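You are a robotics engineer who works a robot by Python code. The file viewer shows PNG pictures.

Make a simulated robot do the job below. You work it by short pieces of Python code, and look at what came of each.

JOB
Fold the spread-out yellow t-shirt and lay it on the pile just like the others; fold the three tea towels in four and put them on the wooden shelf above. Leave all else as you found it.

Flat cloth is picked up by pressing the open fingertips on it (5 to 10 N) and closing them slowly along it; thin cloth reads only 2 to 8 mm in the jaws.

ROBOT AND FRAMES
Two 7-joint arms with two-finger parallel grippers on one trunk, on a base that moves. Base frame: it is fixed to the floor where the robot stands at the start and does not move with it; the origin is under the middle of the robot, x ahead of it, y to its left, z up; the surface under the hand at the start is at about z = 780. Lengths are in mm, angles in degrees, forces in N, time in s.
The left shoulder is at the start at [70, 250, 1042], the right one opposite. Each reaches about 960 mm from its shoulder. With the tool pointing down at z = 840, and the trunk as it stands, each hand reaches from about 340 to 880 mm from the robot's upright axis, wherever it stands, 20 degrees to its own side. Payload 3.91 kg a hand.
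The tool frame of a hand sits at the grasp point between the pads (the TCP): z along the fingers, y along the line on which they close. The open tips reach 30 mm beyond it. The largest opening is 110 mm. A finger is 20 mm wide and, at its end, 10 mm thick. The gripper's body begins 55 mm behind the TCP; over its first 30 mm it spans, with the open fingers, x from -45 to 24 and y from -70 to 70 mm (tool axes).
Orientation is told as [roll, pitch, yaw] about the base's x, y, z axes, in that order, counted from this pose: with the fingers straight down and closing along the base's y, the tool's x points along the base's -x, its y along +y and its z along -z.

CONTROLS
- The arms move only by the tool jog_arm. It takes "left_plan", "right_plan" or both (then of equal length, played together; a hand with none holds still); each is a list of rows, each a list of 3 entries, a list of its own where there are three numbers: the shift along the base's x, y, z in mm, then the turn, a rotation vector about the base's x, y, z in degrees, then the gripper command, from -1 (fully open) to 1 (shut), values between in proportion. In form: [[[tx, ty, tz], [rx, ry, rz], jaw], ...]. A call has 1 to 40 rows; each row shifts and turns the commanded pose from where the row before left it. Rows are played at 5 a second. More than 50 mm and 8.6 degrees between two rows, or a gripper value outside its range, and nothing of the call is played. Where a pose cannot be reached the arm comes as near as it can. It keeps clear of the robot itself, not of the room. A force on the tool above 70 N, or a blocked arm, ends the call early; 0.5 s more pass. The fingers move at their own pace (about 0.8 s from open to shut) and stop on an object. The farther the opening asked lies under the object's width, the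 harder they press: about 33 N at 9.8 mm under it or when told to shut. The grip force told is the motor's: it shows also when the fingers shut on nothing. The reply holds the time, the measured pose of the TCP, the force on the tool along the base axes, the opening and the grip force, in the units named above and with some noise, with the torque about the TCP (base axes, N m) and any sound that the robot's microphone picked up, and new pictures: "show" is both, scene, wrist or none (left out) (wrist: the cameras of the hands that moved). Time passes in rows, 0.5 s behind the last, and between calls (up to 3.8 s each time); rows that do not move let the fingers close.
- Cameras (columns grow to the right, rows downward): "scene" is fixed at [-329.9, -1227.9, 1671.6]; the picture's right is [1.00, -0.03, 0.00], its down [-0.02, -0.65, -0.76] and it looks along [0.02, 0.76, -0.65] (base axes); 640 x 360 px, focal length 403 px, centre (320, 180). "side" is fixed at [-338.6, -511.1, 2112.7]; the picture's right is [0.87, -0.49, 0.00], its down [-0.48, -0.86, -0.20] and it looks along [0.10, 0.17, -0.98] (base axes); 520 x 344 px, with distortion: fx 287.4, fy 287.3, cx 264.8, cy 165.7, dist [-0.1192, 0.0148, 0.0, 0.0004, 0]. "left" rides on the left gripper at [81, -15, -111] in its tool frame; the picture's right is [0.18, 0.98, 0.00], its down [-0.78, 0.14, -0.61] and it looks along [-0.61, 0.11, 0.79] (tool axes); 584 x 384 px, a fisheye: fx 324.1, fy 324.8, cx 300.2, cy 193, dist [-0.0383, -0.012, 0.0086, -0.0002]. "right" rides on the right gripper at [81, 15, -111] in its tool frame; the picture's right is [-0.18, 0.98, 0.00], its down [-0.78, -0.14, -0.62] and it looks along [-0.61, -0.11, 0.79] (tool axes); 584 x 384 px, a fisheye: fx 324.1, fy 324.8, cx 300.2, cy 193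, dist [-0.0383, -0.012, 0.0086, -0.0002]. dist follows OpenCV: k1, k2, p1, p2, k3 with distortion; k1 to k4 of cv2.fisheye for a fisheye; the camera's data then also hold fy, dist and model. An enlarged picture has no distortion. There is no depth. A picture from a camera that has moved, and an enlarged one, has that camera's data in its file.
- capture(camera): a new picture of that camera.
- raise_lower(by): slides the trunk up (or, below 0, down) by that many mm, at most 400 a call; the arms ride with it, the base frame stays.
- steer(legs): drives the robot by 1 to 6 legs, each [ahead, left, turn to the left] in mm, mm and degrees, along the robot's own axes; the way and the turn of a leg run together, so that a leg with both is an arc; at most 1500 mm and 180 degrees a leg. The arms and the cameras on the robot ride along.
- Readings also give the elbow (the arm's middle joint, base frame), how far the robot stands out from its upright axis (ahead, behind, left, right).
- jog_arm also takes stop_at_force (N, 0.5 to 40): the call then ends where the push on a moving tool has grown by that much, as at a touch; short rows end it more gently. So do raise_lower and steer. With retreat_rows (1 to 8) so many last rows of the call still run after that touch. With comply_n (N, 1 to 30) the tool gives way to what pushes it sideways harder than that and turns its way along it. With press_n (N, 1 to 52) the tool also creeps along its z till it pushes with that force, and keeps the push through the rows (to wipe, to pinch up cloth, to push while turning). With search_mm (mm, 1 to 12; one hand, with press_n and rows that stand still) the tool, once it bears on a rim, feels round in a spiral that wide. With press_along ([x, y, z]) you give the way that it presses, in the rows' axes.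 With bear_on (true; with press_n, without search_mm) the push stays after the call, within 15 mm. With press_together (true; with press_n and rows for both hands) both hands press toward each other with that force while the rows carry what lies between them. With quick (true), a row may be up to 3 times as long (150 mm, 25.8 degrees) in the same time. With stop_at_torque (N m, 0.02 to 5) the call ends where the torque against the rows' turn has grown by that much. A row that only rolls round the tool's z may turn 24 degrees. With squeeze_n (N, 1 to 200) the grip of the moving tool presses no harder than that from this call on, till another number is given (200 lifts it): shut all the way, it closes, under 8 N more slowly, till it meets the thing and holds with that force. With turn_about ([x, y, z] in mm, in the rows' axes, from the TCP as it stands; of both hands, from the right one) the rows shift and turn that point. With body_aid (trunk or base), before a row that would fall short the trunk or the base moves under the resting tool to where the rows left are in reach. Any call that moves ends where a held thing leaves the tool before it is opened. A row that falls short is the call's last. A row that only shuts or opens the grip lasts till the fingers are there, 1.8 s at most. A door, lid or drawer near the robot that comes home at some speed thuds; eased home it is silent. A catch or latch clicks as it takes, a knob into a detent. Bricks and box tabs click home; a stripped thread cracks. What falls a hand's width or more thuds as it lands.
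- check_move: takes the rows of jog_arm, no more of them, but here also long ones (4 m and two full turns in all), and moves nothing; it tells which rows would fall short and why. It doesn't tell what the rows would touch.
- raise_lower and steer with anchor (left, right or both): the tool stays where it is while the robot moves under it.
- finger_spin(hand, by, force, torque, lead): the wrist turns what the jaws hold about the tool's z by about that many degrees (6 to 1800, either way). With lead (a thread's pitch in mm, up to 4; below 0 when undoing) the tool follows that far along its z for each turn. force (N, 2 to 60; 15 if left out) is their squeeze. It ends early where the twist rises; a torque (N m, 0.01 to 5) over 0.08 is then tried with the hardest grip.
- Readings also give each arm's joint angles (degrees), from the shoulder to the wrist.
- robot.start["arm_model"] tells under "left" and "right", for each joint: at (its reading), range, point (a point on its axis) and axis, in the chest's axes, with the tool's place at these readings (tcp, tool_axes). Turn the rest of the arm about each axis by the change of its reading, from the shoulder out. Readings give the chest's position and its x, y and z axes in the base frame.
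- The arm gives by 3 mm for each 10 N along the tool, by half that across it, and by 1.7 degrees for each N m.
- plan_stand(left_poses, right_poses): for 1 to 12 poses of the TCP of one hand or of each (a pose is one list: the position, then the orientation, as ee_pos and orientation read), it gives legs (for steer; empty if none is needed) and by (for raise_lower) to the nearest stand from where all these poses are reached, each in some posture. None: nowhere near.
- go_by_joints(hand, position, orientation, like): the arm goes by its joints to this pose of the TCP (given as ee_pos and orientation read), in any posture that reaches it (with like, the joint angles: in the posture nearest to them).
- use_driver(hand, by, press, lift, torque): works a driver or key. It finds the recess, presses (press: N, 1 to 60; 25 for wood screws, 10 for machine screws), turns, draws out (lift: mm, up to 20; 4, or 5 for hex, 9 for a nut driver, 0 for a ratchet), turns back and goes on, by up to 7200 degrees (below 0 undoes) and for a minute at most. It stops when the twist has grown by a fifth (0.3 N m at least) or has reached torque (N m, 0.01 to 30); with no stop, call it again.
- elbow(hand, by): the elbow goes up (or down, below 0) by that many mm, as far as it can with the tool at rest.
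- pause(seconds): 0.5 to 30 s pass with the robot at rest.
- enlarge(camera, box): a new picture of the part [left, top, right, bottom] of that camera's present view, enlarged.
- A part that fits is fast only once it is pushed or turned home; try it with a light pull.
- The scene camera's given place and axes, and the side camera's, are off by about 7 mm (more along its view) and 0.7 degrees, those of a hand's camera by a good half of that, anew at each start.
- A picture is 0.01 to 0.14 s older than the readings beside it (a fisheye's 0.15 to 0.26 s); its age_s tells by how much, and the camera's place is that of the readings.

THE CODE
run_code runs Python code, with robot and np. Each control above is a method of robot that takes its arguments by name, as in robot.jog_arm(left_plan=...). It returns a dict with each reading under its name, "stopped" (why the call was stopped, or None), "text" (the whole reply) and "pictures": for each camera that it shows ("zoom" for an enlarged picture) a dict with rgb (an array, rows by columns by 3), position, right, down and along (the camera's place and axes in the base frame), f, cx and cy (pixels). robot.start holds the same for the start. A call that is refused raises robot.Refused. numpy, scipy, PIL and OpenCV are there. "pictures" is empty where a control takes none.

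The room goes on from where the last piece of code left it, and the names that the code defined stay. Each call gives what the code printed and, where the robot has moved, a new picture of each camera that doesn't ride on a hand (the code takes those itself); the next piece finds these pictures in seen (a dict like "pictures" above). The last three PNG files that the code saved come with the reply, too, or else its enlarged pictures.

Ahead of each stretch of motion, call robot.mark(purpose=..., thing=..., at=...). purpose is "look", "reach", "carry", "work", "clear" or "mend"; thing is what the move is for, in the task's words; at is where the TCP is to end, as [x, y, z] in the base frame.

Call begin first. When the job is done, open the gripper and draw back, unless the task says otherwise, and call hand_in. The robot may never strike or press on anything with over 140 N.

Request:
begin()

```text
The code runs in /workdir/runs/start0.
time_s: 0.0
left_ee_pos: [579.6, -15.9, 971.7]
left_orientation: [-0.1, -0.1, 0.2]
left_force: [0.0, 0.0, 0.0]
left_ft_torque: [0.0, 0.0, 0.0]
left_grip_width: 110.0
left_grasp_force: 0.2
left_joint angles: [100.4, 14.9, -85.9, 87.8, -80.3, 96.8, -105.9]
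left_elbow: [455.1, 332.8, 1115.1]
right_ee_pos: [372.7, -439.4, 969.6]
right_orientation: [-0.1, -0.2, 0.3]
right_force: [0.0, 0.0, 0.0]
right_ft_torque: [0.0, 0.0, 0.0]
right_grip_width: 110.0
right_grasp_force: 0.0
right_joint angles: [14.7, 116.0, -8.3, 128.4, 114.3, -80.2, 30.8]
right_elbow: [45.0, -611.1, 1214.8]
trunk travel left (down, up): [-477.0, 463.0]
robot x, y, heading: [-1.6, 2.9, -0.1]
stands out: [630.0, 290.0, 400.0, 700.0]
chest position: [3.2, -1.5, 1042.1]
chest axes: [[1.0, 0.0, -0.0031], [0.0, 1.0, 0.0016], [0.0031, -0.0016, 1.0]]
at 0 s; pictures: scene, side
```

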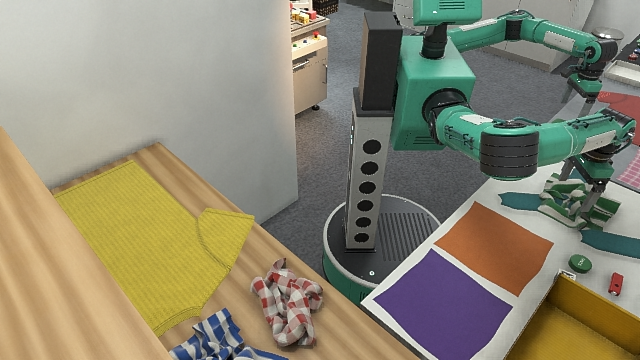

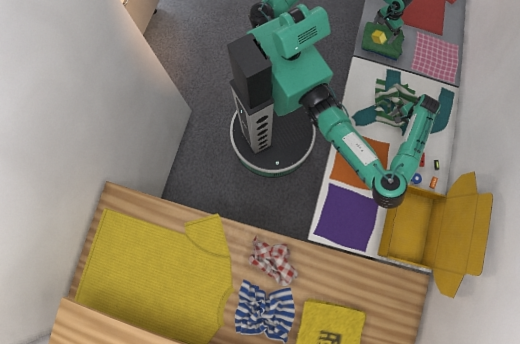

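```python
from PIL import Image
import cv2, json
print(robot.start.keys())
for k,v in robot.start.items():
    if k not in('pictures','text'): print(k, v)
def save(pic,name,scale=1):
    im=Image.fromarray(np.asarray(pic['rgb']).astype(np.uint8))
    if scale!=1: im=im.resize((int(im.width*scale),int(im.height*scale)),Image.LANCZOS)
    im.save(name); return name
P0={}
for c in ['scene','side','left','right']:
    r=robot.capture(camera=c); P0[c]=r['pictures'][c]
    print(c,{k:v for k,v in P0[c].items() if k!='rgb'})
save(P0['scene'],'scene0.png',2); save(P0['side'],'side0.png',3); 
im=np.hstack([P0['left']['rgb'],P0['right']['rgb']]); Image.fromarray(im).save('hands0.png')
```

```text
dict_keys(['stopped', 'text', 'time_s', 'left_ee_pos', 'left_orientation', 'left_force', 'left_ft_torque', 'left_grip_width', 'left_grasp_force', 'left_joint angles', 'left_elbow', 'right_ee_pos', 'right_orientation', 'right_force', 'right_ft_torque', 'right_grip_width', 'right_grasp_force', 'right_joint angles', 'right_elbow', 'trunk travel left (down, up)', 'robot x, y, heading', 'stands out', 'chest position', 'chest axes', 'pictures', 'arm_model'])
stopped None
time_s 0.0
left_ee_pos [579.6, -15.9, 971.7]
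left_orientation [-0.1, -0.1, 0.2]
left_force [0.0, 0.0, 0.0]
left_ft_torque [0.0, 0.0, 0.0]
left_grip_width 110.0
left_grasp_force 0.2
left_joint angles [100.4, 14.9, -85.9, 87.8, -80.3, 96.8, -105.9]
left_elbow [455.1, 332.8, 1115.1]
right_ee_pos [372.7, -439.4, 969.6]
right_orientation [-0.1, -0.2, 0.3]
right_force [0.0, 0.0, 0.0]
right_ft_torque [0.0, 0.0, 0.0]
right_grip_width 110.0
right_grasp_force 0.0
right_joint angles [14.7, 116.0, -8.3, 128.4, 114.3, -80.2, 30.8]
right_elbow [45.0, -611.1, 1214.8]
trunk travel left (down, up) [-477.0, 463.0]
robot x, y, heading [-1.6, 2.9, -0.1]
stands out [630.0, 290.0, 400.0, 700.0]
chest position [3.2, -1.5, 1042.1]
chest axes [[1.0, 0.0, -0.0031], [0.0, 1.0, 0.0016], [0.0031, -0.0016, 1.0]]
arm_model {'left': {'at': [100.42, 14.86, -85.86, 87.78, -80.3, 96.84, -105.94], 'range': [[-66.0, 170.0], [-23.0, 147.0], [-147.0, 147.0], [2.0, 144.0], [-164.0, 164.0], [-115.0, 115.0], [-172.0, 172.0]], 'point': [[66.7, 176.1, 0.3], [66.7, 251.7, 0.1], [180.7, 282.5, 21.4], [451.5, 335.1, 73.5], [502.9, 228.1, 91.9], [572.0, -11.7, 123.7], [572.4, -12.0, 68.7]], 'axis': [[0.0, -1.0, 0.0016], [-0.184, 0.0016, 0.9829], [-0.95, -0.2568, -0.1774], [0.2017, -0.0713, -0.9768], [-0.2748, 0.9532, -0.1263], [0.9606, 0.2777, 0.0057], [-0.0075, 0.0054, 1.0]], 'slides': [False, False, False, False, False, False, False], 'tcp': [573.4, -12.7, -66.3], 'tool_axes': [[-1.0, -0.0032, -0.0075], [-0.0032, 1.0, -0.0055], [0.0075, -0.0054, -1.0]]}, 'right': {'at': [14.72, 116.02, -8.32, 128.42, 114.26, -80.24, 30.84], 'range': [[-66.0, 170.0], [-23.0, 147.0], [-147.0, 147.0], [2.0, 144.0], [-164.0, 164.0], [-115.0, 115.0], [-172.0, 172.0]], 'point': [[66.7, -172.7, 0.8], [66.7, -248.3, 0.9], [53.2, -356.1, 52.0], [41.4, -608.8, 173.6], [152.0, -563.5, 162.6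], [364.8, -435.5, 121.5], [365.3, -435.7, 66.5]], 'axis': [[0.0, -1.0, 0.0016], [-0.9664, -0.0004, -0.2571], [-0.1128, -0.898, 0.4253], [-0.0888, 0.4354, 0.8958], [0.8454, 0.5085, -0.1633], [0.5167, -0.8561, 0.0087], [0.0098, -0.0043, -0.9999]], 'slides': [False, False, False, False, False, False, False], 'tcp': [366.6, -436.3, -68.5], 'tool_axes': [[-0.9999, -0.0047, -0.0098], [-0.0047, 1.0, -0.0043], [0.0098, -0.0043, -0.9999]]}}
scene {'position': array([ -329.9, -1227.9,  1671.6]), 'right': array([ 0.9996, -0.0276,  0.    ]), 'down': array([-0.018 , -0.6507, -0.7591]), 'along': array([ 0.021 ,  0.7588, -0.651 ]), 'f': 402.6, 'cx': 320.0, 'cy': 180.0, 'age_s': 0.024}
side {'position': array([-338.6, -511.1, 2112.7]), 'right': array([ 0.8738, -0.4864,  0.    ]), 'down': array([-0.477 , -0.8569, -0.1955]), 'along': array([ 0.0951,  0.1708, -0.9807]), 'f': 287.4, 'cx': 264.8, 'cy': 165.7, 'fy': 287.3, 'dist': array([-0.1192,  0.0148,  0.    ,  0.0004,  0.    ]), 'model': 'radial', 'age_s': 0.024}
left {'position': array([ 498.1,  -30.9, 1082.3]), 'right': array([-0.1809,  0.9835, -0.0031]), 'down': array([0.7735, 0.1442, 0.6172]), 'along': array([ 0.6075,  0.1091, -0.7868]), 'f': 324.1, 'cx': 300.2, 'cy': 193.0, 'fy': 324.8, 'dist': array([-0.0383, -0.012 ,  0.0086, -0.0002]), 'model': 'fisheye', 'age_s': 0.183}
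right {'position': array([ 291. , -425.3, 1079.9]), 'right': array([ 1.740e-01,  9.847e-01, -9.000e-04]), 'down': array([ 0.7731, -0.1359,  0.6196]), 'along': array([ 0.61  , -0.1086, -0.7849]), 'f': 324.1, 'cx': 300.2, 'cy': 193.0, 'fy': 324.8, 'dist': array([-0.0383, -0.012 ,  0.0086, -0.0002]), 'model': 'fisheye', 'age_s': 0.184}
at 0 s; pictures: scene0.png, side0.png, hands0.png
```

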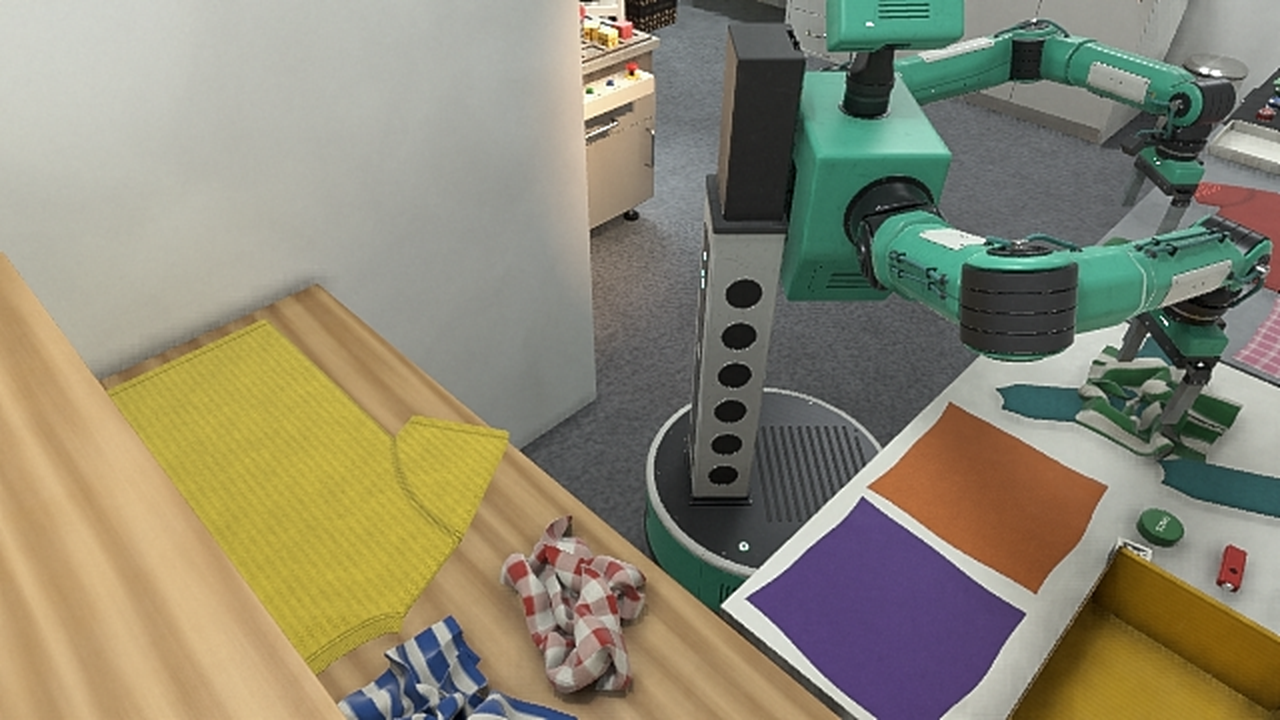

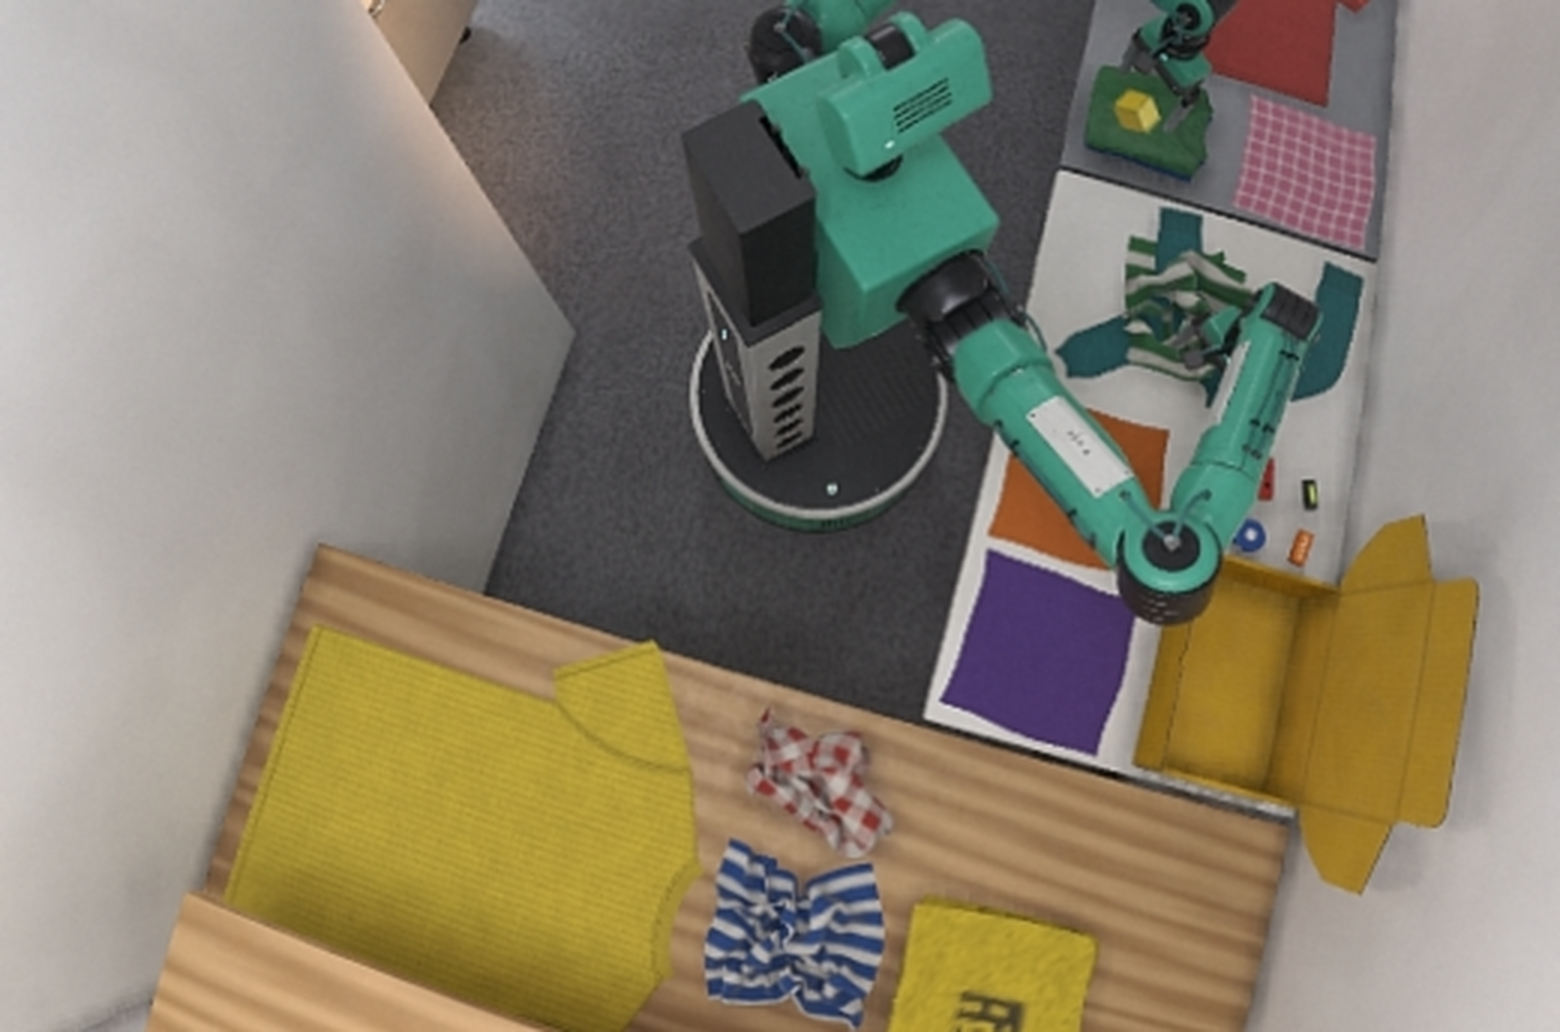

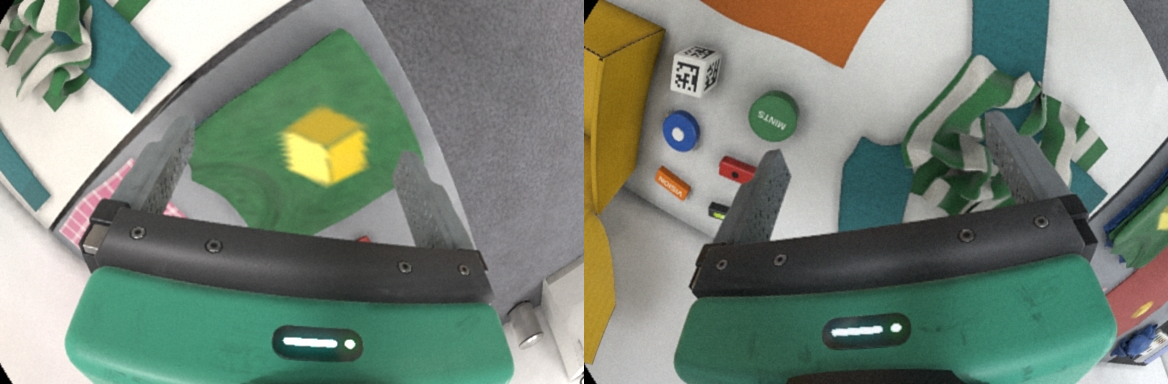

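```python
def ray(pic,u,v):
    f=pic['f']; fy=pic.get('fy',f); cx=pic['cx']; cy=pic['cy']
    K=np.array([[f,0,cx],[0,fy,cy],[0,0,1.]])
    pts=np.array([[[u,v]]],dtype=np.float64)
    m=pic.get('model')
    if m=='fisheye':
        x,y=cv2.fisheye.undistortPoints(pts,K,np.array(pic['dist'],float).reshape(4,1))[0,0]
    elif m=='radial':
        x,y=cv2.undistortPointsIter(pts,K,np.array(pic['dist'],float),None,None,(cv2.TERM_CRITERIA_COUNT|cv2.TERM_CRITERIA_EPS,100,1e-9))[0,0]
    else:
        x,y=(u-cx)/f,(v-cy)/fy
    d=x*np.array(pic['right'])+y*np.array(pic['down'])+np.array(pic['along'])
    return np.array(pic['position'],float), d/np.linalg.norm(d)
def hit(pic,u,v,z):
    o,d=ray(pic,u,v); t=(z-o[2])/d[2]; return o+t*d
def proj(pic,P):
    P=np.atleast_2d(np.array(P,float)); q=P-np.array(pic['position'])
    X=np.stack([q@np.array(pic['right']),q@np.array(pic['down']),q@np.array(pic['along'])],1)
    f=pic['f']; fy=pic.get('fy',f); m=pic.get('model')
    if m=='fisheye':
        r=np.hypot(X[:,0],X[:,1]); th=np.arctan2(r,X[:,2]); k=pic['dist']
        td=th*(1+k[0]*th**2+k[1]*th**4+k[2]*th**6+k[3]*th**8); s=td/np.maximum(r,1e-9)
        x=X[:,0]*s; y=X[:,1]*s
        x=np.where(th>1.45,1e4,x)
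    else:
        x=X[:,0]/X[:,2]; y=X[:,1]/X[:,2]
        if m=='radial':
            k1,k2,p1,p2,k3=pic['dist']; r2=x*x+y*y; s=1+k1*r2+k2*r2**2+k3*r2**3
            x,y=x*s+2*p1*x*y+p2*(r2+2*x*x), y*s+p1*(r2+2*y*y)+2*p2*x*y
        x=np.where(X[:,2]<=0,1e4,x)
    return np.stack([f*x+pic['cx'],fy*y+pic['cy']],1)
def tri(obs):
    A=np.zeros((3,3)); b=np.zeros(3); rs=[]
    for pic,u,v in obs:
        o,d=ray(pic,u,v); M=np.eye(3)-np.outer(d,d); A+=M; b+=M@o; rs.append((o,M))
    p=np.linalg.solve(A,b)
    return p,[float(np.linalg.norm(M@(p-o))) for o,M in rs]
np.set_printoptions(precision=1,suppress=True)
print('table corner',tri([(P0['scene'],318/2,284/2),(P0['side'],320/3,545/3)]))
print('shirt hem corner',tri([(P0['scene'],264/2,321/2),(P0['side'],313/3,627/3)]))
print('sleeve tip',tri([(P0['scene'],509/2,432/2),(P0['side'],655/3,641/3)]))
print('sleeve low',tri([(P0['scene'],412/2,417/2),(P0['side'],555/3,672/3)]))
print('white corner',tri([(P0['scene'],722/2,606/2),(P0['side'],924/3,716/3)]))
print('shelf corner',tri([(P0['scene'],0/2,252/2),(P0['side'],190/3,893/3)]))
print('wall corner',tri([(P0['scene'],596/2,398/2),(P0['side'],575/3,330/3)]))
z1=robot.enlarge(camera='side',box=[200,220,440,344])['pictures']['zoom']
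z2=robot.enlarge(camera='side',box=[40,170,280,344])['pictures']['zoom']
z3=robot.enlarge(camera='scene',box=[140,230,370,360])['pictures']['zoom']
print(z1['rgb'].shape,{k:v for k,v in z1.items() if k!='rgb'})
```

```text
table corner (array([-900.9,   15.6,  806.2]), [6.856234351108179, 6.856234351108266])
shirt hem corner (array([-962.1,  -98.7,  809.4]), [6.516719755070096, 6.516719755070458])
sleeve tip (array([-503.4, -374. ,  801. ]), [0.008848103461540073, 0.008848103461381708])
sleeve low (array([-655.6, -342.7,  806. ]), [2.139482112832203, 2.139482112832443])
white corner (array([-207.6, -669.1,  786.3]), [4.605722632884865, 4.605722632884771])
shelf corner (array([-1061.3,  -409.7,  1155.3]), [4.212985906382574, 4.2129859063823805])
wall corner (array([-415.7,  514.8,   31.1]), [3.4518539796290417, 3.4518539796289813])
(347, 520, 3) {'position': array([-338.6, -511.1, 2112.7]), 'right': array([ 0.9, -0.5,  0. ]), 'down': array([-0.5, -0.9, -0.2]), 'along': array([ 0.1,  0.2, -1. ]), 'f': 569.2, 'cx': 135.8, 'cy': -76.7, 'age_s': 0.024}
at 0 s; pictures: 006_zoom.png, 007_zoom.png, 008_zoom.png
```

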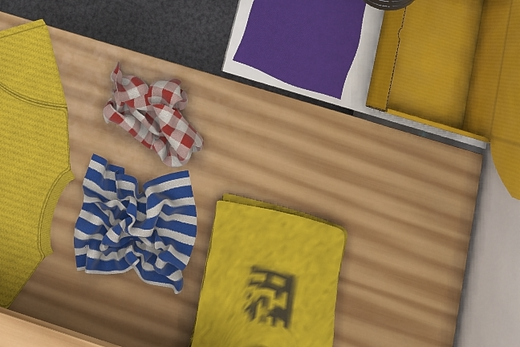

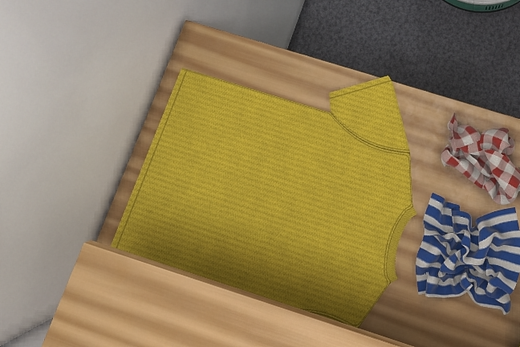

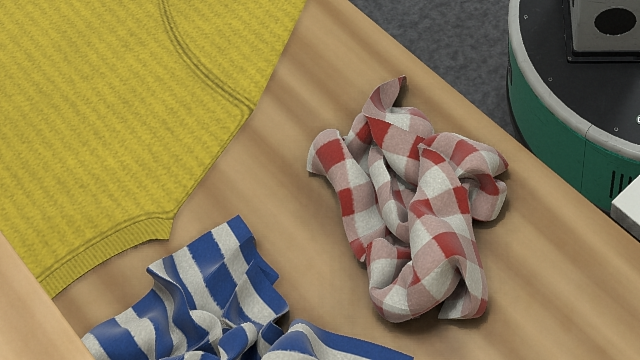

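```python
from PIL import ImageDraw
S=P0['side']; C=P0['scene']
for nm,(u,v) in {'TL':(320,545),'TR':(1290,822),'edge mid':(924,718),'edgeL':(486,596),'left back':(210,880),'right back':(1250,1030)}.items():
    print(nm,hit(S,u/3,v/3,800))
for nm,(u,v) in {'TL':(318,284),'edge':(840,718),'left back':(105,380)}.items():
    print(nm,hit(C,u/2,v/2,800))
def ortho(pic,org,ex,ey,xr,yr,z,res=1.0,grid=100,name=None,interp=cv2.INTER_CUBIC):
    # image: right=+ex, up=+ey
    xs=np.arange(xr[0],xr[1],res); ys=np.arange(yr[1],yr[0],-res)
    X,Y=np.meshgrid(xs,ys)
    P=np.zeros(X.shape+(3,)); 
    P[...,0]=org[0]+X*ex[0]+Y*ey[0]; P[...,1]=org[1]+X*ex[1]+Y*ey[1]; P[...,2]=z
    uv=proj(pic,P.reshape(-1,3)).reshape(X.shape+(2,)).astype(np.float32)
    im=cv2.remap(np.asarray(pic['rgb']).astype(np.uint8),uv[...,0]-0.5,uv[...,1]-0.5,interp)
    im=Image.fromarray(im)
    if grid:
        d=ImageDraw.Draw(im,'RGBA')
        for x in np.arange(np.ceil(xr[0]/grid)*grid,xr[1],grid):
            px=(x-xr[0])/res; d.line([(px,0),(px,im.height)],fill=(255,255,255,70)); d.text((px+2,2),str(int(x)),fill=(255,0,0,255))
        for y in np.arange(np.ceil(yr[0]/grid)*grid,yr[1],grid):
            py=(yr[1]-y)/res; d.line([(0,py),(im.width,py)],fill=(255,255,255,70)); d.text((2,py+2),str(int(y)),fill=(255,0,0,255))
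    if name: im.save(name)
    return im
ortho(S,(0,0),(1,0),(0,1),(-1500,1100),(-1700,700),800,res=2,grid=200,name='map.png')
```

```text
TL [-910.9   17.7  800. ]
TR [  203.7 -1092.9   800. ]
edge mid [-205.9 -670.2  800. ]
edgeL [-703.2 -186.9  800. ]
left back [-1295.5  -370.5   800. ]
right back [  -11.8 -1323.1   800. ]
TL [-897.1   22.7  800. ]
edge [ -99.5 -820.   800. ]
left back [-1167.4  -237.7   800. ]
at 0 s; pictures: map.png
```

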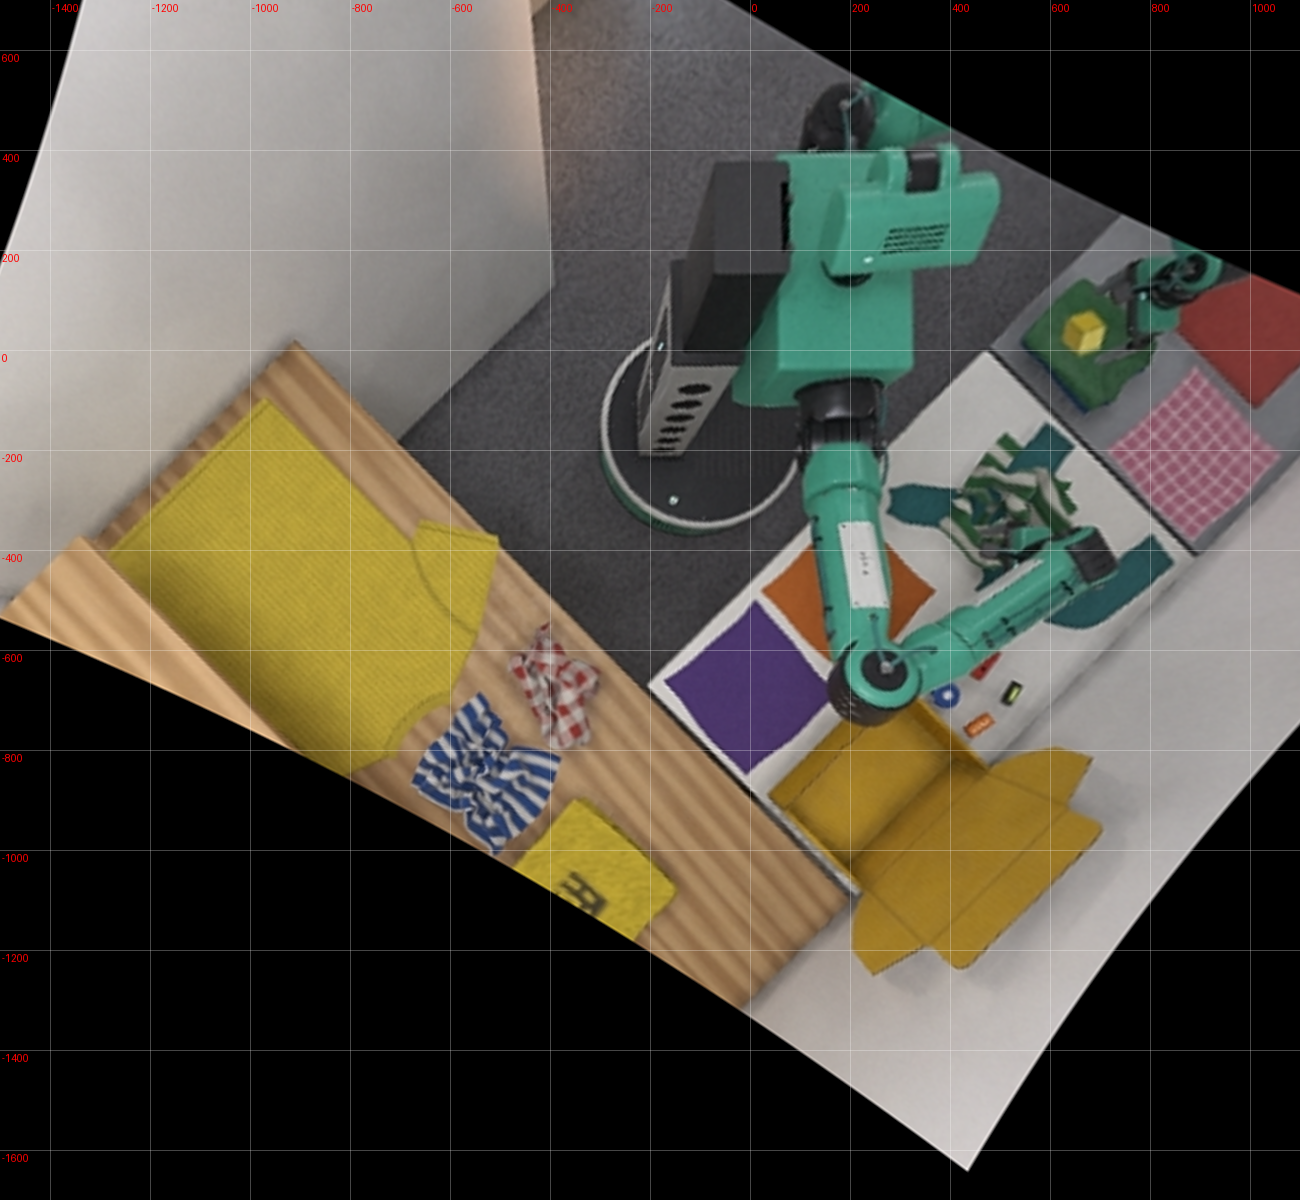

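```python
from scipy.spatial.transform import Rotation as Rot
from scipy.optimize import least_squares
s2=np.sqrt(.5)
EX=np.array([-s2,-s2,0]); EY=np.array([s2,-s2,0]); EZ=np.array([0,0,1.])
RT=np.stack([EX,EY,EZ],1)   # table->base
def T2B(p): return RT@np.array(p,float)
def B2T(p): return RT.T@np.array(p,float)
def tview(pic,Xr,Yr,z=800,res=1.0,grid=100,name=None):
    # robot's view: up=+X(table), right=-Y ; labels are table coords
    ys=np.arange(Yr[1],Yr[0],-res); xs=np.arange(Xr[1],Xr[0],-res)
    Y,X=np.meshgrid(ys,xs)
    P=X[...,None]*EX+Y[...,None]*EY+z*EZ
    uv=proj(pic,P.reshape(-1,3)).reshape(X.shape+(2,)).astype(np.float32)
    im=Image.fromarray(cv2.remap(np.asarray(pic['rgb']).astype(np.uint8),uv[...,0]-0.5,uv[...,1]-0.5,cv2.INTER_CUBIC))
    if grid:
        d=ImageDraw.Draw(im,'RGBA')
        for y in np.arange(np.ceil(Yr[0]/grid)*grid,Yr[1],grid):
            px=(Yr[1]-y)/res; d.line([(px,0),(px,im.height)],fill=(255,255,255,80)); d.text((px+2,2),str(int(y)),fill=(255,0,0,255))
        for x in np.arange(np.ceil(Xr[0]/grid)*grid,Xr[1],grid):
            py=(Xr[1]-x)/res; d.line([(0,py),(im.width,py)],fill=(255,255,255,80)); d.text((2,py+2),str(int(x)),fill=(255,0,0,255))
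    if name: im.save(name)
    return im
tview(S,(500,1400),(-750,1000),res=1.2,name='tmap.png')
tview(C,(500,1400),(-750,1000),res=1.2,name='tmap2.png')
AM=robot.start['arm_model']
def fk(hand,q):
    m=AM[hand]; R=np.eye(3); t=np.zeros(3); pts=[]
    for i in range(7):
        p=np.array(m['point'][i]); a=np.array(m['axis'][i]); a=a/np.linalg.norm(a)
        pts.append(R@p+t)
        Ri=Rot.from_rotvec(a*np.radians(q[i]-m['at'][i])).as_matrix()
        t=R@(p-Ri@p)+t; R=R@Ri
    tcp=R@np.array(m['tcp'])+t
    ax=R@np.array(m['tool_axes']).T
    return tcp,ax,np.array(pts)
for h in ('left','right'):
    tcp,ax,pts=fk(h,[0]*7); print(h,tcp,'\n',ax,'\n',pts)
r=robot.check_move(right_plan=[[[100,200,50],[0,0,0],-1]]); print(r)
```

```text
left [  69.7  250.3 -959.8] 
 [[-1.  0.  0.]
 [ 0.  1. -0.]
 [-0. -0. -1.]] 
 [[  66.7  176.1    0.3]
 [  66.6  251.7    0.2]
 [  67.   251.5 -119.8]
 [  87.9  251.1 -399.8]
 [  68.3  250.9 -518.3]
 [  69.1  250.5 -769.8]
 [  69.2  250.5 -824.8]]
right [  69.6 -249.8 -959.2] 
 [[-1.  0.  0.]
 [ 0.  1. -0.]
 [-0. -0. -1.]] 
 [[  66.7 -172.7    0.8]
 [  66.7 -248.3    0.9]
 [  67.1 -248.5 -119.2]
 [  88.  -248.9 -399.1]
 [  68.3 -249.1 -517.5]
 [  69.1 -249.5 -769.2]
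 [  69.2 -249.5 -824.2]]
{'stopped': None, 'text': 'every row is in reach', 'every row is in reach': '', 'pictures': {}}
at 0 s; pictures: scene, side, tmap.png, tmap2.png
```

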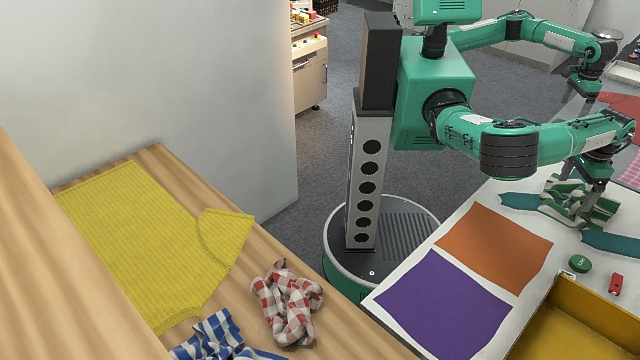

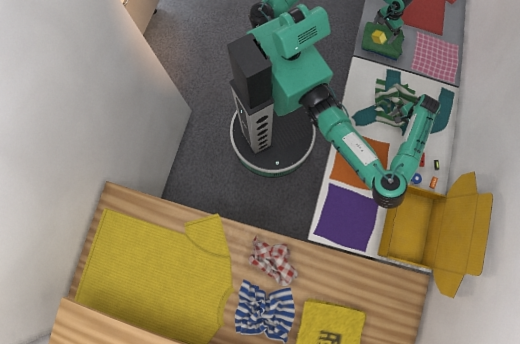

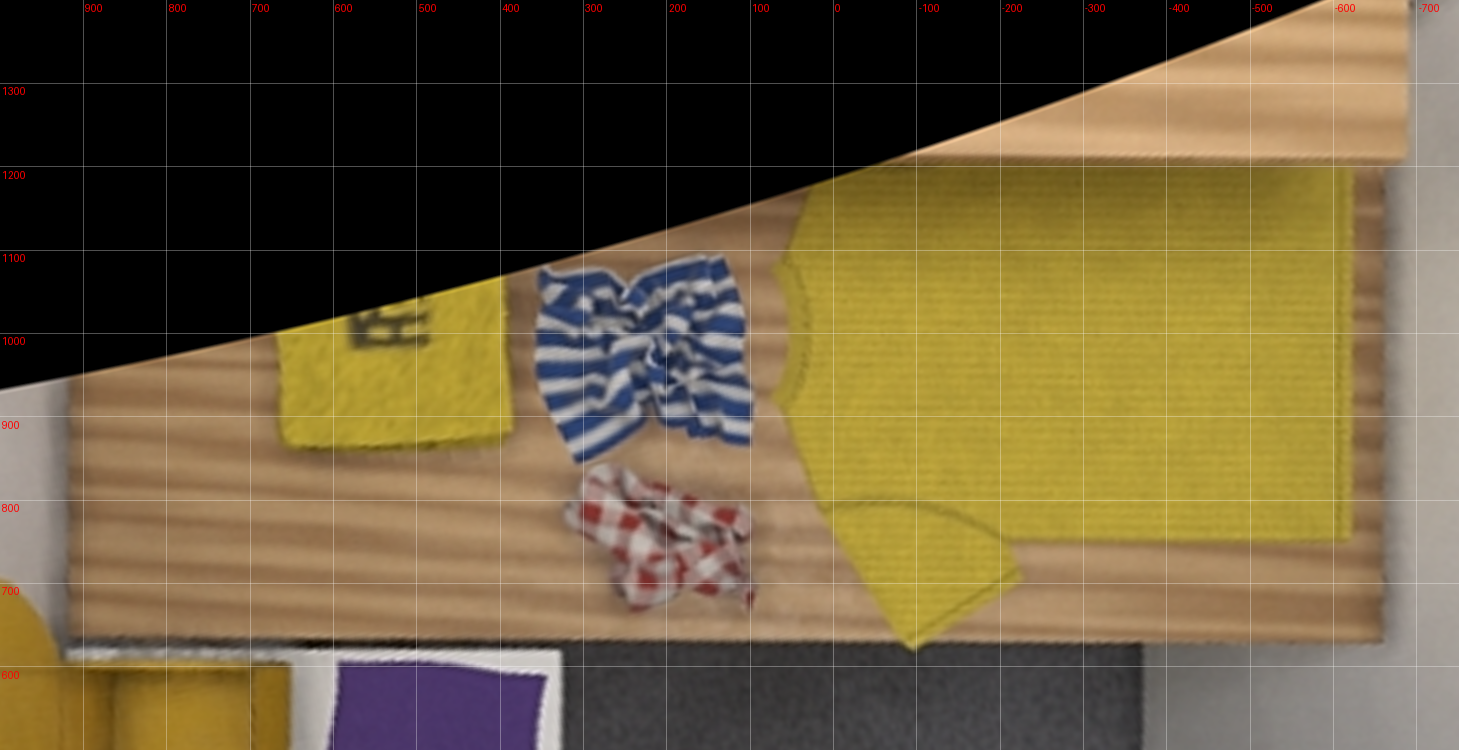

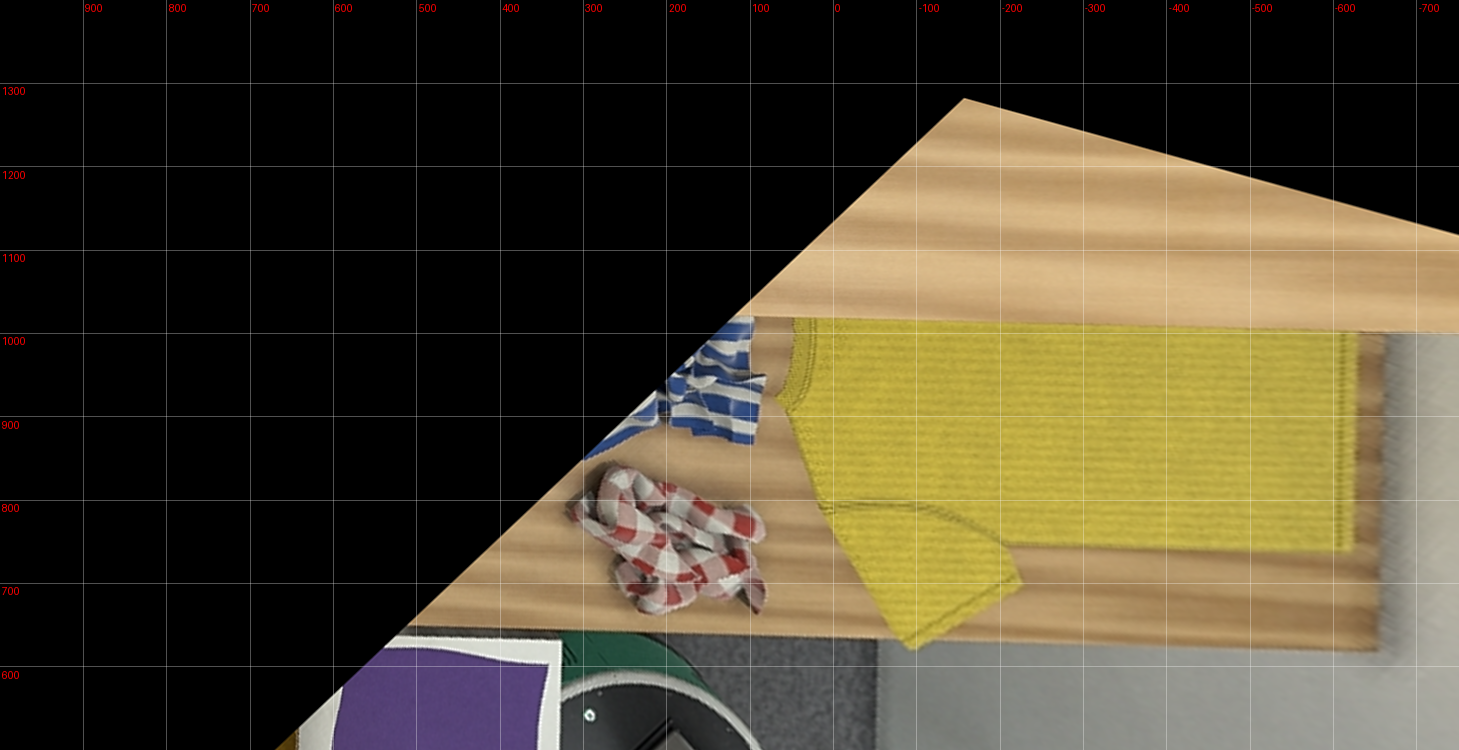

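```python
import time
R0=np.diag([-1.,1,-1])
def ori2R(o): return Rot.from_euler('xyz',o,degrees=True).as_matrix()@R0
def R2ori(R): return Rot.from_matrix(R@R0).as_euler('xyz',degrees=True)
def ik(hand,p,R,q0,elb=None,w=1e-3):
    rg=np.array(AM[hand]['range']); q0=np.clip(np.array(q0,float),rg[:,0]+1,rg[:,1]-1)
    def res(q):
        t,a,pts=fk(hand,q)
        r=[t-p,Rot.from_matrix(a@R.T).as_rotvec()*300,w*(q-q0)]
        if elb is not None: r.append(0.01*(pts[3]-elb))
        return np.concatenate(r)
    s=least_squares(res,q0,bounds=(rg[:,0],rg[:,1]))
    t,a,pts=fk(hand,s.x)
    return s.x,np.linalg.norm(t-p)+np.linalg.norm(Rot.from_matrix(a@R.T).as_rotvec())*300,pts
# analytic-ish sweep through random starts
def sweep(hand,p,R,n=40,seed=0):
    rng=np.random.default_rng(seed); rg=np.array(AM[hand]['range']); out=[]
    for i in range(n):
        q,e,pts=ik(hand,np.array(p,float),R,rng.uniform(rg[:,0],rg[:,1]))
        if e<1: out.append((q,pts[3]))
    out.sort(key=lambda a:a[1][2])
    return out
t=time.time()
for p in ([450,-250,-70],[480,-400,-210],[480,-400,-400]):
    print('target',p)
    for q,e in sweep('right',p,R0,n=30): print('  ',q,e)
print(time.time()-t)
```

```text
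target [450, -250, -70]
   [  78.1   52.9  -55.1  123.4   98.4 -115.    70.2] [ 318.1 -557.5  -39.1]
   [  78.1   52.9  -55.1  123.4   98.4 -115.    70.2] [ 318.1 -557.5  -39.1]
   [  78.1   52.9  -55.1  123.4   98.4 -115.    70.2] [ 318.1 -557.5  -39.1]
   [  78.1   52.9  -55.1  123.4  -81.6  115.  -109.8] [ 318.  -557.6  -39. ]
   [  85.3   55.4  -64.   123.4  -79.5  109.8 -110.8] [ 308.7 -567.3   -9.1]
   [  87.6   56.   -66.8  123.4  101.1 -108.3   68.9] [ 305.9 -569.6   -0. ]
   [-58.2 123.1  72.5 123.4 109.6 -88.9  63.6] [ 268.4 -573.   120.4]
   [ 126.3   56.1 -112.8  123.4  -69.1   86.3 -117.4] [ 263.3 -569.7  136.9]
   [ -47.7  125.7   59.8  123.4  -67.1   82.4 -118.9] [ 255.9 -563.   161. ]
   [-23.  145.3  25.4 123.4 131.4 -58.5  45.3] [ 212.6 -468.8  301.8]
target [480, -400, -210]
   [  32.    58.4  -20.   116.4   71.8 -115.    36.5] [ 197.1 -585.9 -170.8]
   [  32.    58.4  -20.   116.4   71.8 -115.    36.5] [ 197.1 -585.9 -170.8]
   [  32.    58.4  -20.   116.4   71.8 -115.    36.5] [ 197.1 -585.9 -170.8]
   [  32.    58.4  -20.   116.4   71.8 -115.    36.5] [ 197.1 -585.9 -170.8]
   [  32.    58.5  -20.   116.4 -108.2  115.  -143.5] [ 197.1 -585.9 -170.7]
   [  60.5   73.   -59.3  116.4  -96.3   95.8 -139.2] [ 188.3 -625.8  -55.1]
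   [ 121.7  -23.   130.9  116.4 -108.3  -55.   -76.8] [ 391.4 -105.6  187. ]
   [121.7 -23.  130.9 116.4  71.7  55.  103.2] [ 391.4 -105.6  187. ]
   [-34.4 129.5  11.1 116.4 111.  -51.8  35. ] [ 227.7 -554.1  203.3]
   [ -32.7  138.4    3.6  116.4  -59.9   43.1 -150.6] [ 244.8 -512.8  243.3]
   [133.8  -9.5 147.  116.4  52.6  38.  115.5] [ 363.5 -192.4  264.1]
   [133.8  -9.5 147.  116.4  52.6  38.  115.5] [ 363.5 -192.4  264.1]
   [133.8  -9.5 147.  116.4  52.6  38.  115.5] [ 363.5 -192.4  264.1]
   [ 133.8   -9.5  147.   116.4 -127.4  -38.   -64.5] [ 363.5 -192.5  264.1]
target [480, -400, -400]
   [   8.1   26.3    2.5  107.5   28.5 -115.     6.1] [ 138.2 -426.8 -350.5]
   [   8.1   26.3    2.5  107.5   28.5 -115.     6.1] [ 138.2 -426.8 -350.5]
   [   8.1   31.9   -2.   107.5   34.8 -111.8   11.7] [ 135.4 -459.7 -332.3]
   [ 12.5  49.4 -19.5 107.5  51.4 -98.7  26.2] [ 143.2 -548.1 -253.4]
   [  14.6   52.8  -24.2  107.5 -125.7   95.5 -151.4] [ 147.8 -562.5 -233.9]
   [ 18.4  56.9 -31.1 107.5  57.8 -91.4  31.4] [ 155.2 -578.3 -208.2]
   [ 42.5  67.3 -64.9 107.5  67.8 -76.9  38.8] [ 189.  -610.5 -118.7]
   [  46.2   67.9  -69.6  107.5 -111.3   75.4 -140.5] [ 193.2 -612.  -109.4]
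   [  91.4   65.3 -126.   107.5 -100.9   57.  -134.8] [ 249.  -604.9   -5.1]
   [ 93.6 -23.  128.9 107.5  99.   53.5  93.7] [ 441.1 -106.3   12.7]
   [102.2 -14.9 141.  107.5 -88.1 -41.2 -87.9] [ 450.9 -157.8   69. ]
   [106.   -9.7 147.  107.5 -92.7 -34.4 -87.8] [ 451.9 -191.3   95. ]
   [106.   -9.7 147.  107.5 -92.7 -34.4 -87.8] [ 451.9 -191.3   95. ]
   [ -66.   132.4   17.2  107.5  -87.    34.  -132.6] [ 324.7 -539.4   96.3]
21.705007791519165
at 0 s; pictures: none, as the robot has not moved
```

```python
ST=dict(robot.start)
def upd(r):
    global ST
    if 'left_ee_pos' in r or 'right_ee_pos' in r:
        ST.update({k:v for k,v in r.items() if k not in('pictures','text')})
    return r
def pose(h):
    return B2T(ST[h+'_ee_pos']), RT.T@ori2R(ST[h+'_orientation'])
def Rz(a): return Rot.from_euler('z',a,degrees=True).as_matrix()
def Ry(a): return Rot.from_euler('y',a,degrees=True).as_matrix()
def Rx(a): return Rot.from_euler('x',a,degrees=True).as_matrix()
def tool(yaw=0,tilt=0,roll=0): return Rz(yaw)@Ry(-tilt)@Rx(roll)@R0
def armpts(h,q=None):
    q=ST[h+'_joint angles'] if q is None else q
    t,a,pts=fk(h,q); A=np.array(ST['chest axes']).T; c=np.array(ST['chest position'])
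    return np.array([B2T(c+A@p) for p in list(pts)+[t]])
def status(r=None):
    if r is not None: print('stopped:',r.get('stopped'))
    x,y,hd=ST['robot x, y, heading']; print('t',ST['time_s'],'robot T',B2T([x,y,0])[:2],'head',round((hd+135+180)%360-180,1),'chest z',ST['chest position'][2],'out',ST['stands out'])
    for h in('left','right'):
        p,R=pose(h)
        print(h,'p',p,'z',np.round(R[:,2],2).tolist(),'y',np.round(R[:,1],2).tolist(),'w',ST[h+'_grip_width'],'gf',ST[h+'_grasp_force'],'F',B2T(ST[h+'_force']),'elb',B2T(ST[h+'_elbow']),'q',np.round(ST[h+'_joint angles']).astype(int).tolist())
JAW={'left':-1,'right':-1}
def jw(mm): return float(np.clip(1-2*mm/110.,-1,1))
from scipy.spatial.transform import Slerp
from scipy.interpolate import PchipInterpolator
def mkpath(h,wps,n,ease=True,ts=None):
    # wps: list of (pos,R,jaw) in table frame; returns n samples after the start
    p0,Ra=pose(h); P=[p0]; Rs=[Ra]; J=[JAW[h]]
    for w in wps:
        P.append(np.array(w[0],float) if w[0] is not None else P[-1]); Rs.append(w[1] if len(w)>1 and w[1] is not None else Rs[-1]); J.append(w[2] if len(w)>2 and w[2] is not None else J[-1])
    P=np.array(P)
    if ts is None:
        d=[max(np.linalg.norm(P[i+1]-P[i]),np.degrees(np.linalg.norm(Rot.from_matrix(Rs[i+1]@Rs[i].T).as_rotvec()))*5.8,1e-3) for i in range(len(P)-1)]
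        t=np.concatenate([[0],np.cumsum(d)]); t/=t[-1]
    else: t=np.concatenate([[0],ts])
    s=np.arange(1,n+1)/n
    if ease:
        a=min(0.25,2.5/n); v=1/(1-a)
        s=np.where(s<a,v*s*s/(2*a),np.where(s>1-a,1-v*(1-s)**2/(2*a),v*(s-a/2)))
    s=np.clip(s,0,1)
    pp=PchipInterpolator(t,P)(s) if len(P)>2 else np.array([P[0]+(P[1]-P[0])*k for k in s])
    rr=Slerp(t,Rot.from_matrix(np.array(Rs)))(s).as_matrix(); jj=np.interp(s,t,J)
    return list(zip(pp,rr,jj))
def torows(h,samples):
    p,R=pose(h); rows=[]
    for q,Q,j in samples:
        rows.append([T2B(q-p).tolist(),T2B(np.degrees(Rot.from_matrix(Q@R.T).as_rotvec())).tolist(),float(np.clip(j,-1,1))]); p,R=q,Q
    return rows
def rowmax(rows): return max(np.linalg.norm(r[0]) for r in rows),max(np.linalg.norm(r[1]) for r in rows)
def plan(L=None,R=None,step=42,turn=8,n=None,ease=True,ts=None):
    nn=n or 2
    while True:
        out={h+'_plan':torows(h,mkpath(h,w,nn,ease,ts)) for h,w in(('left',L),('right',R)) if w}
        if n or all(rowmax(v)[0]<=step and rowmax(v)[1]<=turn for v in out.values()): return out
        nn+=1
def play(pl,**kw):
    n=len(next(iter(pl.values()))); r=None
    k=int(np.ceil(n/40)); m=int(np.ceil(n/k))
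    for i in range(0,n,m):
        part={a:v[i:i+m] for a,v in pl.items()}
        r=upd(robot.jog_arm(**part,**kw))
        for a,v in part.items(): JAW[a[:-5]]=v[-1][2]
        if r['stopped']: break
    return r
def go(L=None,R=None,step=42,turn=8,n=None,ease=True,ts=None,**kw):
    return play(plan(L,R,step,turn,n,ease,ts),**kw)
def chk(pl): 
    n=len(next(iter(pl.values())))
    k=int(np.ceil(n/40)); out={}
    for a,v in pl.items():
        o=[]
        for i in range(0,n,k):
            R=Rot.identity(); t=np.zeros(3)
            for r in v[i:i+k]: t+=r[0]; R=Rot.from_rotvec(r[1],degrees=True)*R
            o.append([t.tolist(),R.as_rotvec(degrees=True).tolist(),v[i][2]])
        out[a]=o
    return robot.check_move(**out)['text']
def mark(purpose,thing,at): robot.mark(purpose=purpose,thing=thing,at=[float(x) for x in T2B(at)])
mark('reach','yellow t-shirt',[650,-110,900])
r=upd(robot.raise_lower(by=320)); print(r['text'])
pl=plan(L=[(B2T([560,170,1200]),RT.T@tool(0,45),jw(60))],R=[(B2T([520,-270,1100]),RT.T@tool(0,30),jw(60))])
print(len(pl['left_plan']),chk(pl))
r=play(pl); print(r['text']); status(r)
```

```text
time_s: 4.5
left_ee_pos: [580.0, -16.0, 1290.6]
left_orientation: [-0.1, 0.0, 0.2]
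left_force: [-0.3, -0.1, 0.0]
left_ft_torque: [0.01, -0.04, 0.0]
left_grip_width: 110.0
left_grasp_force: 0.0
left_joint angles: [100.4, 14.9, -85.9, 87.9, -80.2, 96.9, -105.9]
left_elbow: [455.0, 334.0, 1434.0]
right_ee_pos: [373.5, -439.9, 1288.9]
right_orientation: [0.0, -0.1, 0.3]
right_force: [0.0, -0.1, 0.1]
right_ft_torque: [0.01, 0.0, 0.0]
right_grip_width: 110.0
right_grasp_force: 0.0
right_joint angles: [14.8, 116.1, -8.5, 128.4, 114.4, -80.2, 30.8]
right_elbow: [44.9, -611.3, 1534.1]
trunk travel left (down, up): [-797.0, 143.0]
robot x, y, heading: [-1.6, 2.9, -0.1]
stands out: [630.0, 290.0, 400.0, 700.0]
chest position: [4.5, -2.0, 1361.5]
chest axes: [[1.0, 0.0, -0.0033], [0.0, 1.0, 0.0016], [0.0033, -0.0016, 1.0]]
10 every row is in reach
time_s: 7.8
left_ee_pos: [558.8, 171.5, 1201.4]
left_orientation: [-0.4, -44.8, 0.2]
left_force: [-0.5, -0.9, -0.7]
left_ft_torque: [0.1, -0.11, 0.09]
left_grip_width: 61.2
left_grasp_force: 0.1
left_joint angles: [94.4, 48.1, -99.2, 130.6, -137.0, 79.8, -90.7]
left_elbow: [351.0, 534.0, 1380.1]
right_ee_pos: [518.2, -268.6, 1101.8]
right_orientation: [-0.1, -30.3, -0.2]
right_force: [-0.1, 0.7, -0.1]
right_ft_torque: [-0.07, 0.01, -0.04]
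right_grip_width: 58.9
right_grasp_force: 0.1
right_joint angles: [-56.4, 133.4, 30.7, 130.3, 46.6, -48.7, 99.9]
right_elbow: [314.1, -534.0, 1503.9]
left joints allow a turn about the tool's z of: [110.0, -310.0]
right joints allow a turn about the tool's z of: [80.0, -280.0]
trunk travel left (down, up): [-797.0, 143.0]
robot x, y, heading: [-1.6, 2.9, -0.1]
stands out: [580.0, 290.0, 610.0, 620.0]
chest position: [4.9, -0.3, 1361.4]
chest axes: [[1.0, 0.0, -0.0035], [0.0, 1.0, 0.0002], [0.0035, -0.0002, 1.0]]
stopped: None
t 7.8 robot T [-0.9 -3.2] head 134.9 chest z 1361.4 out [580.0, 290.0, 610.0, 620.0]
left p [-516.4  273.9 1201.4] z [-0.5, 0.5, -0.71] y [-0.71, -0.71, -0.0] w 61.2 gf 0.1 F [ 1.   0.3 -0.7] elb [-625.8 -129.4 1380.1] q [94, 48, -99, 131, -137, 80, -91]
right p [-176.5  556.4 1101.8] z [-0.35, 0.36, -0.86] y [-0.71, -0.7, -0.0] w 58.9 gf 0.1 F [-0.4 -0.6 -0.1] elb [ 155.5  599.7 1503.9] q [-56, 133, 31, 130, 47, -49, 100]
at 8 s; pictures: scene, side
```

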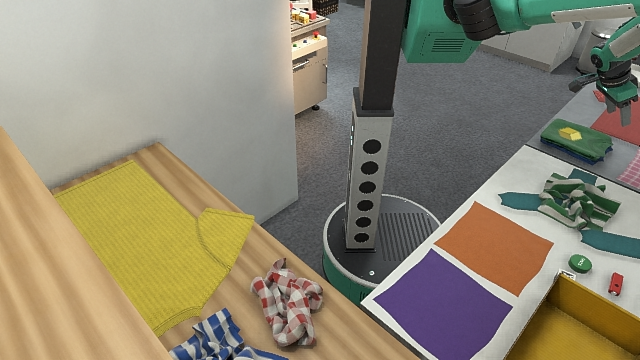

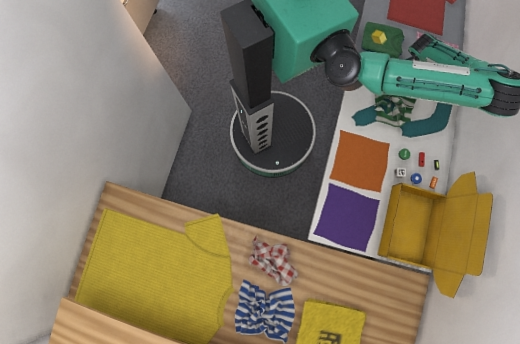

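```python
def chestf(pb):
    A=np.array(ST['chest axes']).T; c=np.array(ST['chest position']); return A.T@(np.array(pb,float)-c)
def chestR(Rb): return np.array(ST['chest axes'])@Rb
qr,e,pts=ik('right',chestf([520,-300,1050]),chestR(tool(0,30)),[10,20,0,120,20,-95,10],elb=np.array([200,-380,-380])); print(qr,e,pts[3])
ql,e,pts=ik('left',chestf([580,170,1200]),chestR(tool(0,45)),[30,40,-30,120,40,-95,40],elb=np.array([250,450,-300])); print(ql,e,pts[3])
for h,q in(('right',qr),('left',ql)):
    q0=np.array(ST[h+'_joint angles'])
    for s in np.linspace(0,1,6):
        t,a,pts=fk(h,q0+(q-q0)*s); print(h,round(s,1),t,pts[3])
```

```text
[   7.6   18.8   -2.4  126.    16.8 -101.2   13.1] 0.011236221657162218 [ 137.6 -377.  -371.7]
[  38.9   25.3  -33.7  126.4   17.7 -105.8   43. ] 0.014221542521689225 [ 310.4  412.1 -274.2]
right 0.0 [ 512.1 -266.9 -255.5] [ 310.9 -531.7  143.9]
right 0.2 [ 524.5 -416.  -205.5] [ 181.4 -620.1   96.1]
right 0.4 [ 490.5 -508.8 -212.7] [  77.5 -648.3  -17.7]
right 0.6 [ 464.2 -518.2 -264.6] [  34.  -611.6 -164.5]
right 0.8 [ 476.1 -441.6 -314.2] [  60.4 -516.1 -296.9]
right 1.0 [ 516.2 -299.8 -309.5] [ 137.6 -377.  -371.7]
left 0.0 [ 551.6  173.4 -156. ] [347.9 536.3  19. ]
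left 0.2 [ 451.4    2.2 -137.1] [368.6 512.7 -33.5]
left 0.4 [417.  -59.6  14.1] [376.3 488.3 -92.5]
left 0.6 [513.9   8.6 106.9] [ 369.4  463.2 -154.8]
left 0.8 [614.9 111.7  14.6] [ 347.4  437.8 -216.6]
left 1.0 [ 575.7  170.3 -159.4] [ 310.4  412.1 -274.2]
at 8 s; pictures: none, as the robot has not moved
```

```python
for h,p,R,q in(('right',[520,-300,1050],tool(0,30),qr),('left',[580,170,1200],tool(0,45),ql)):
    try:
        r=upd(robot.go_by_joints(hand=h,position=[float(x) for x in p],orientation=R2ori(R).tolist(),like=q.tolist())); status(r)
    except robot.Refused as e: print(h,'refused',e)
```

```text
stopped: None
t 12.1 robot T [-0.9 -3.2] head 134.9 chest z 1361.5 out [580.0, 290.0, 610.0, 620.0]
left p [-516.2  273.9 1201.5] z [-0.5, 0.5, -0.7] y [-0.71, -0.71, -0.0] w 61.2 gf 0.2 F [ 0.9 -0.1 -0.9] elb [-626.5 -128.7 1380.1] q [94, 48, -99, 131, -138, 80, -90]
right p [-155.1  580.2 1050.1] z [-0.35, 0.35, -0.87] y [-0.71, -0.7, 0.0] w 58.9 gf 0.1 F [-0.6 -0.5  0. ] elb [ 260.9  485.9 1087.1] q [14, 45, -22, 126, 32, -90, 40]
stopped: None
t 16.7 robot T [-0.9 -3.2] head 134.9 chest z 1362.3 out [600.0, 290.0, 600.0, 620.0]
left p [-529.8  289.3 1199.7] z [-0.5, 0.5, -0.71] y [-0.71, -0.71, -0.0] w 61.2 gf 0.1 F [ 0.8  0.2 -0.5] elb [-621.5 -125.2 1297. ] q [76, 47, -79, 127, 39, -87, 78]
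right p [-155.2  580.2 1050.1] z [-0.35, 0.35, -0.87] y [-0.71, -0.7, 0.0] w 58.9 gf 0.0 F [-0.7 -0.3 -0.1] elb [ 261.1  485.9 1087.9] q [14, 45, -22, 126, 32, -90, 40]
at 17 s; pictures: scene, side
```

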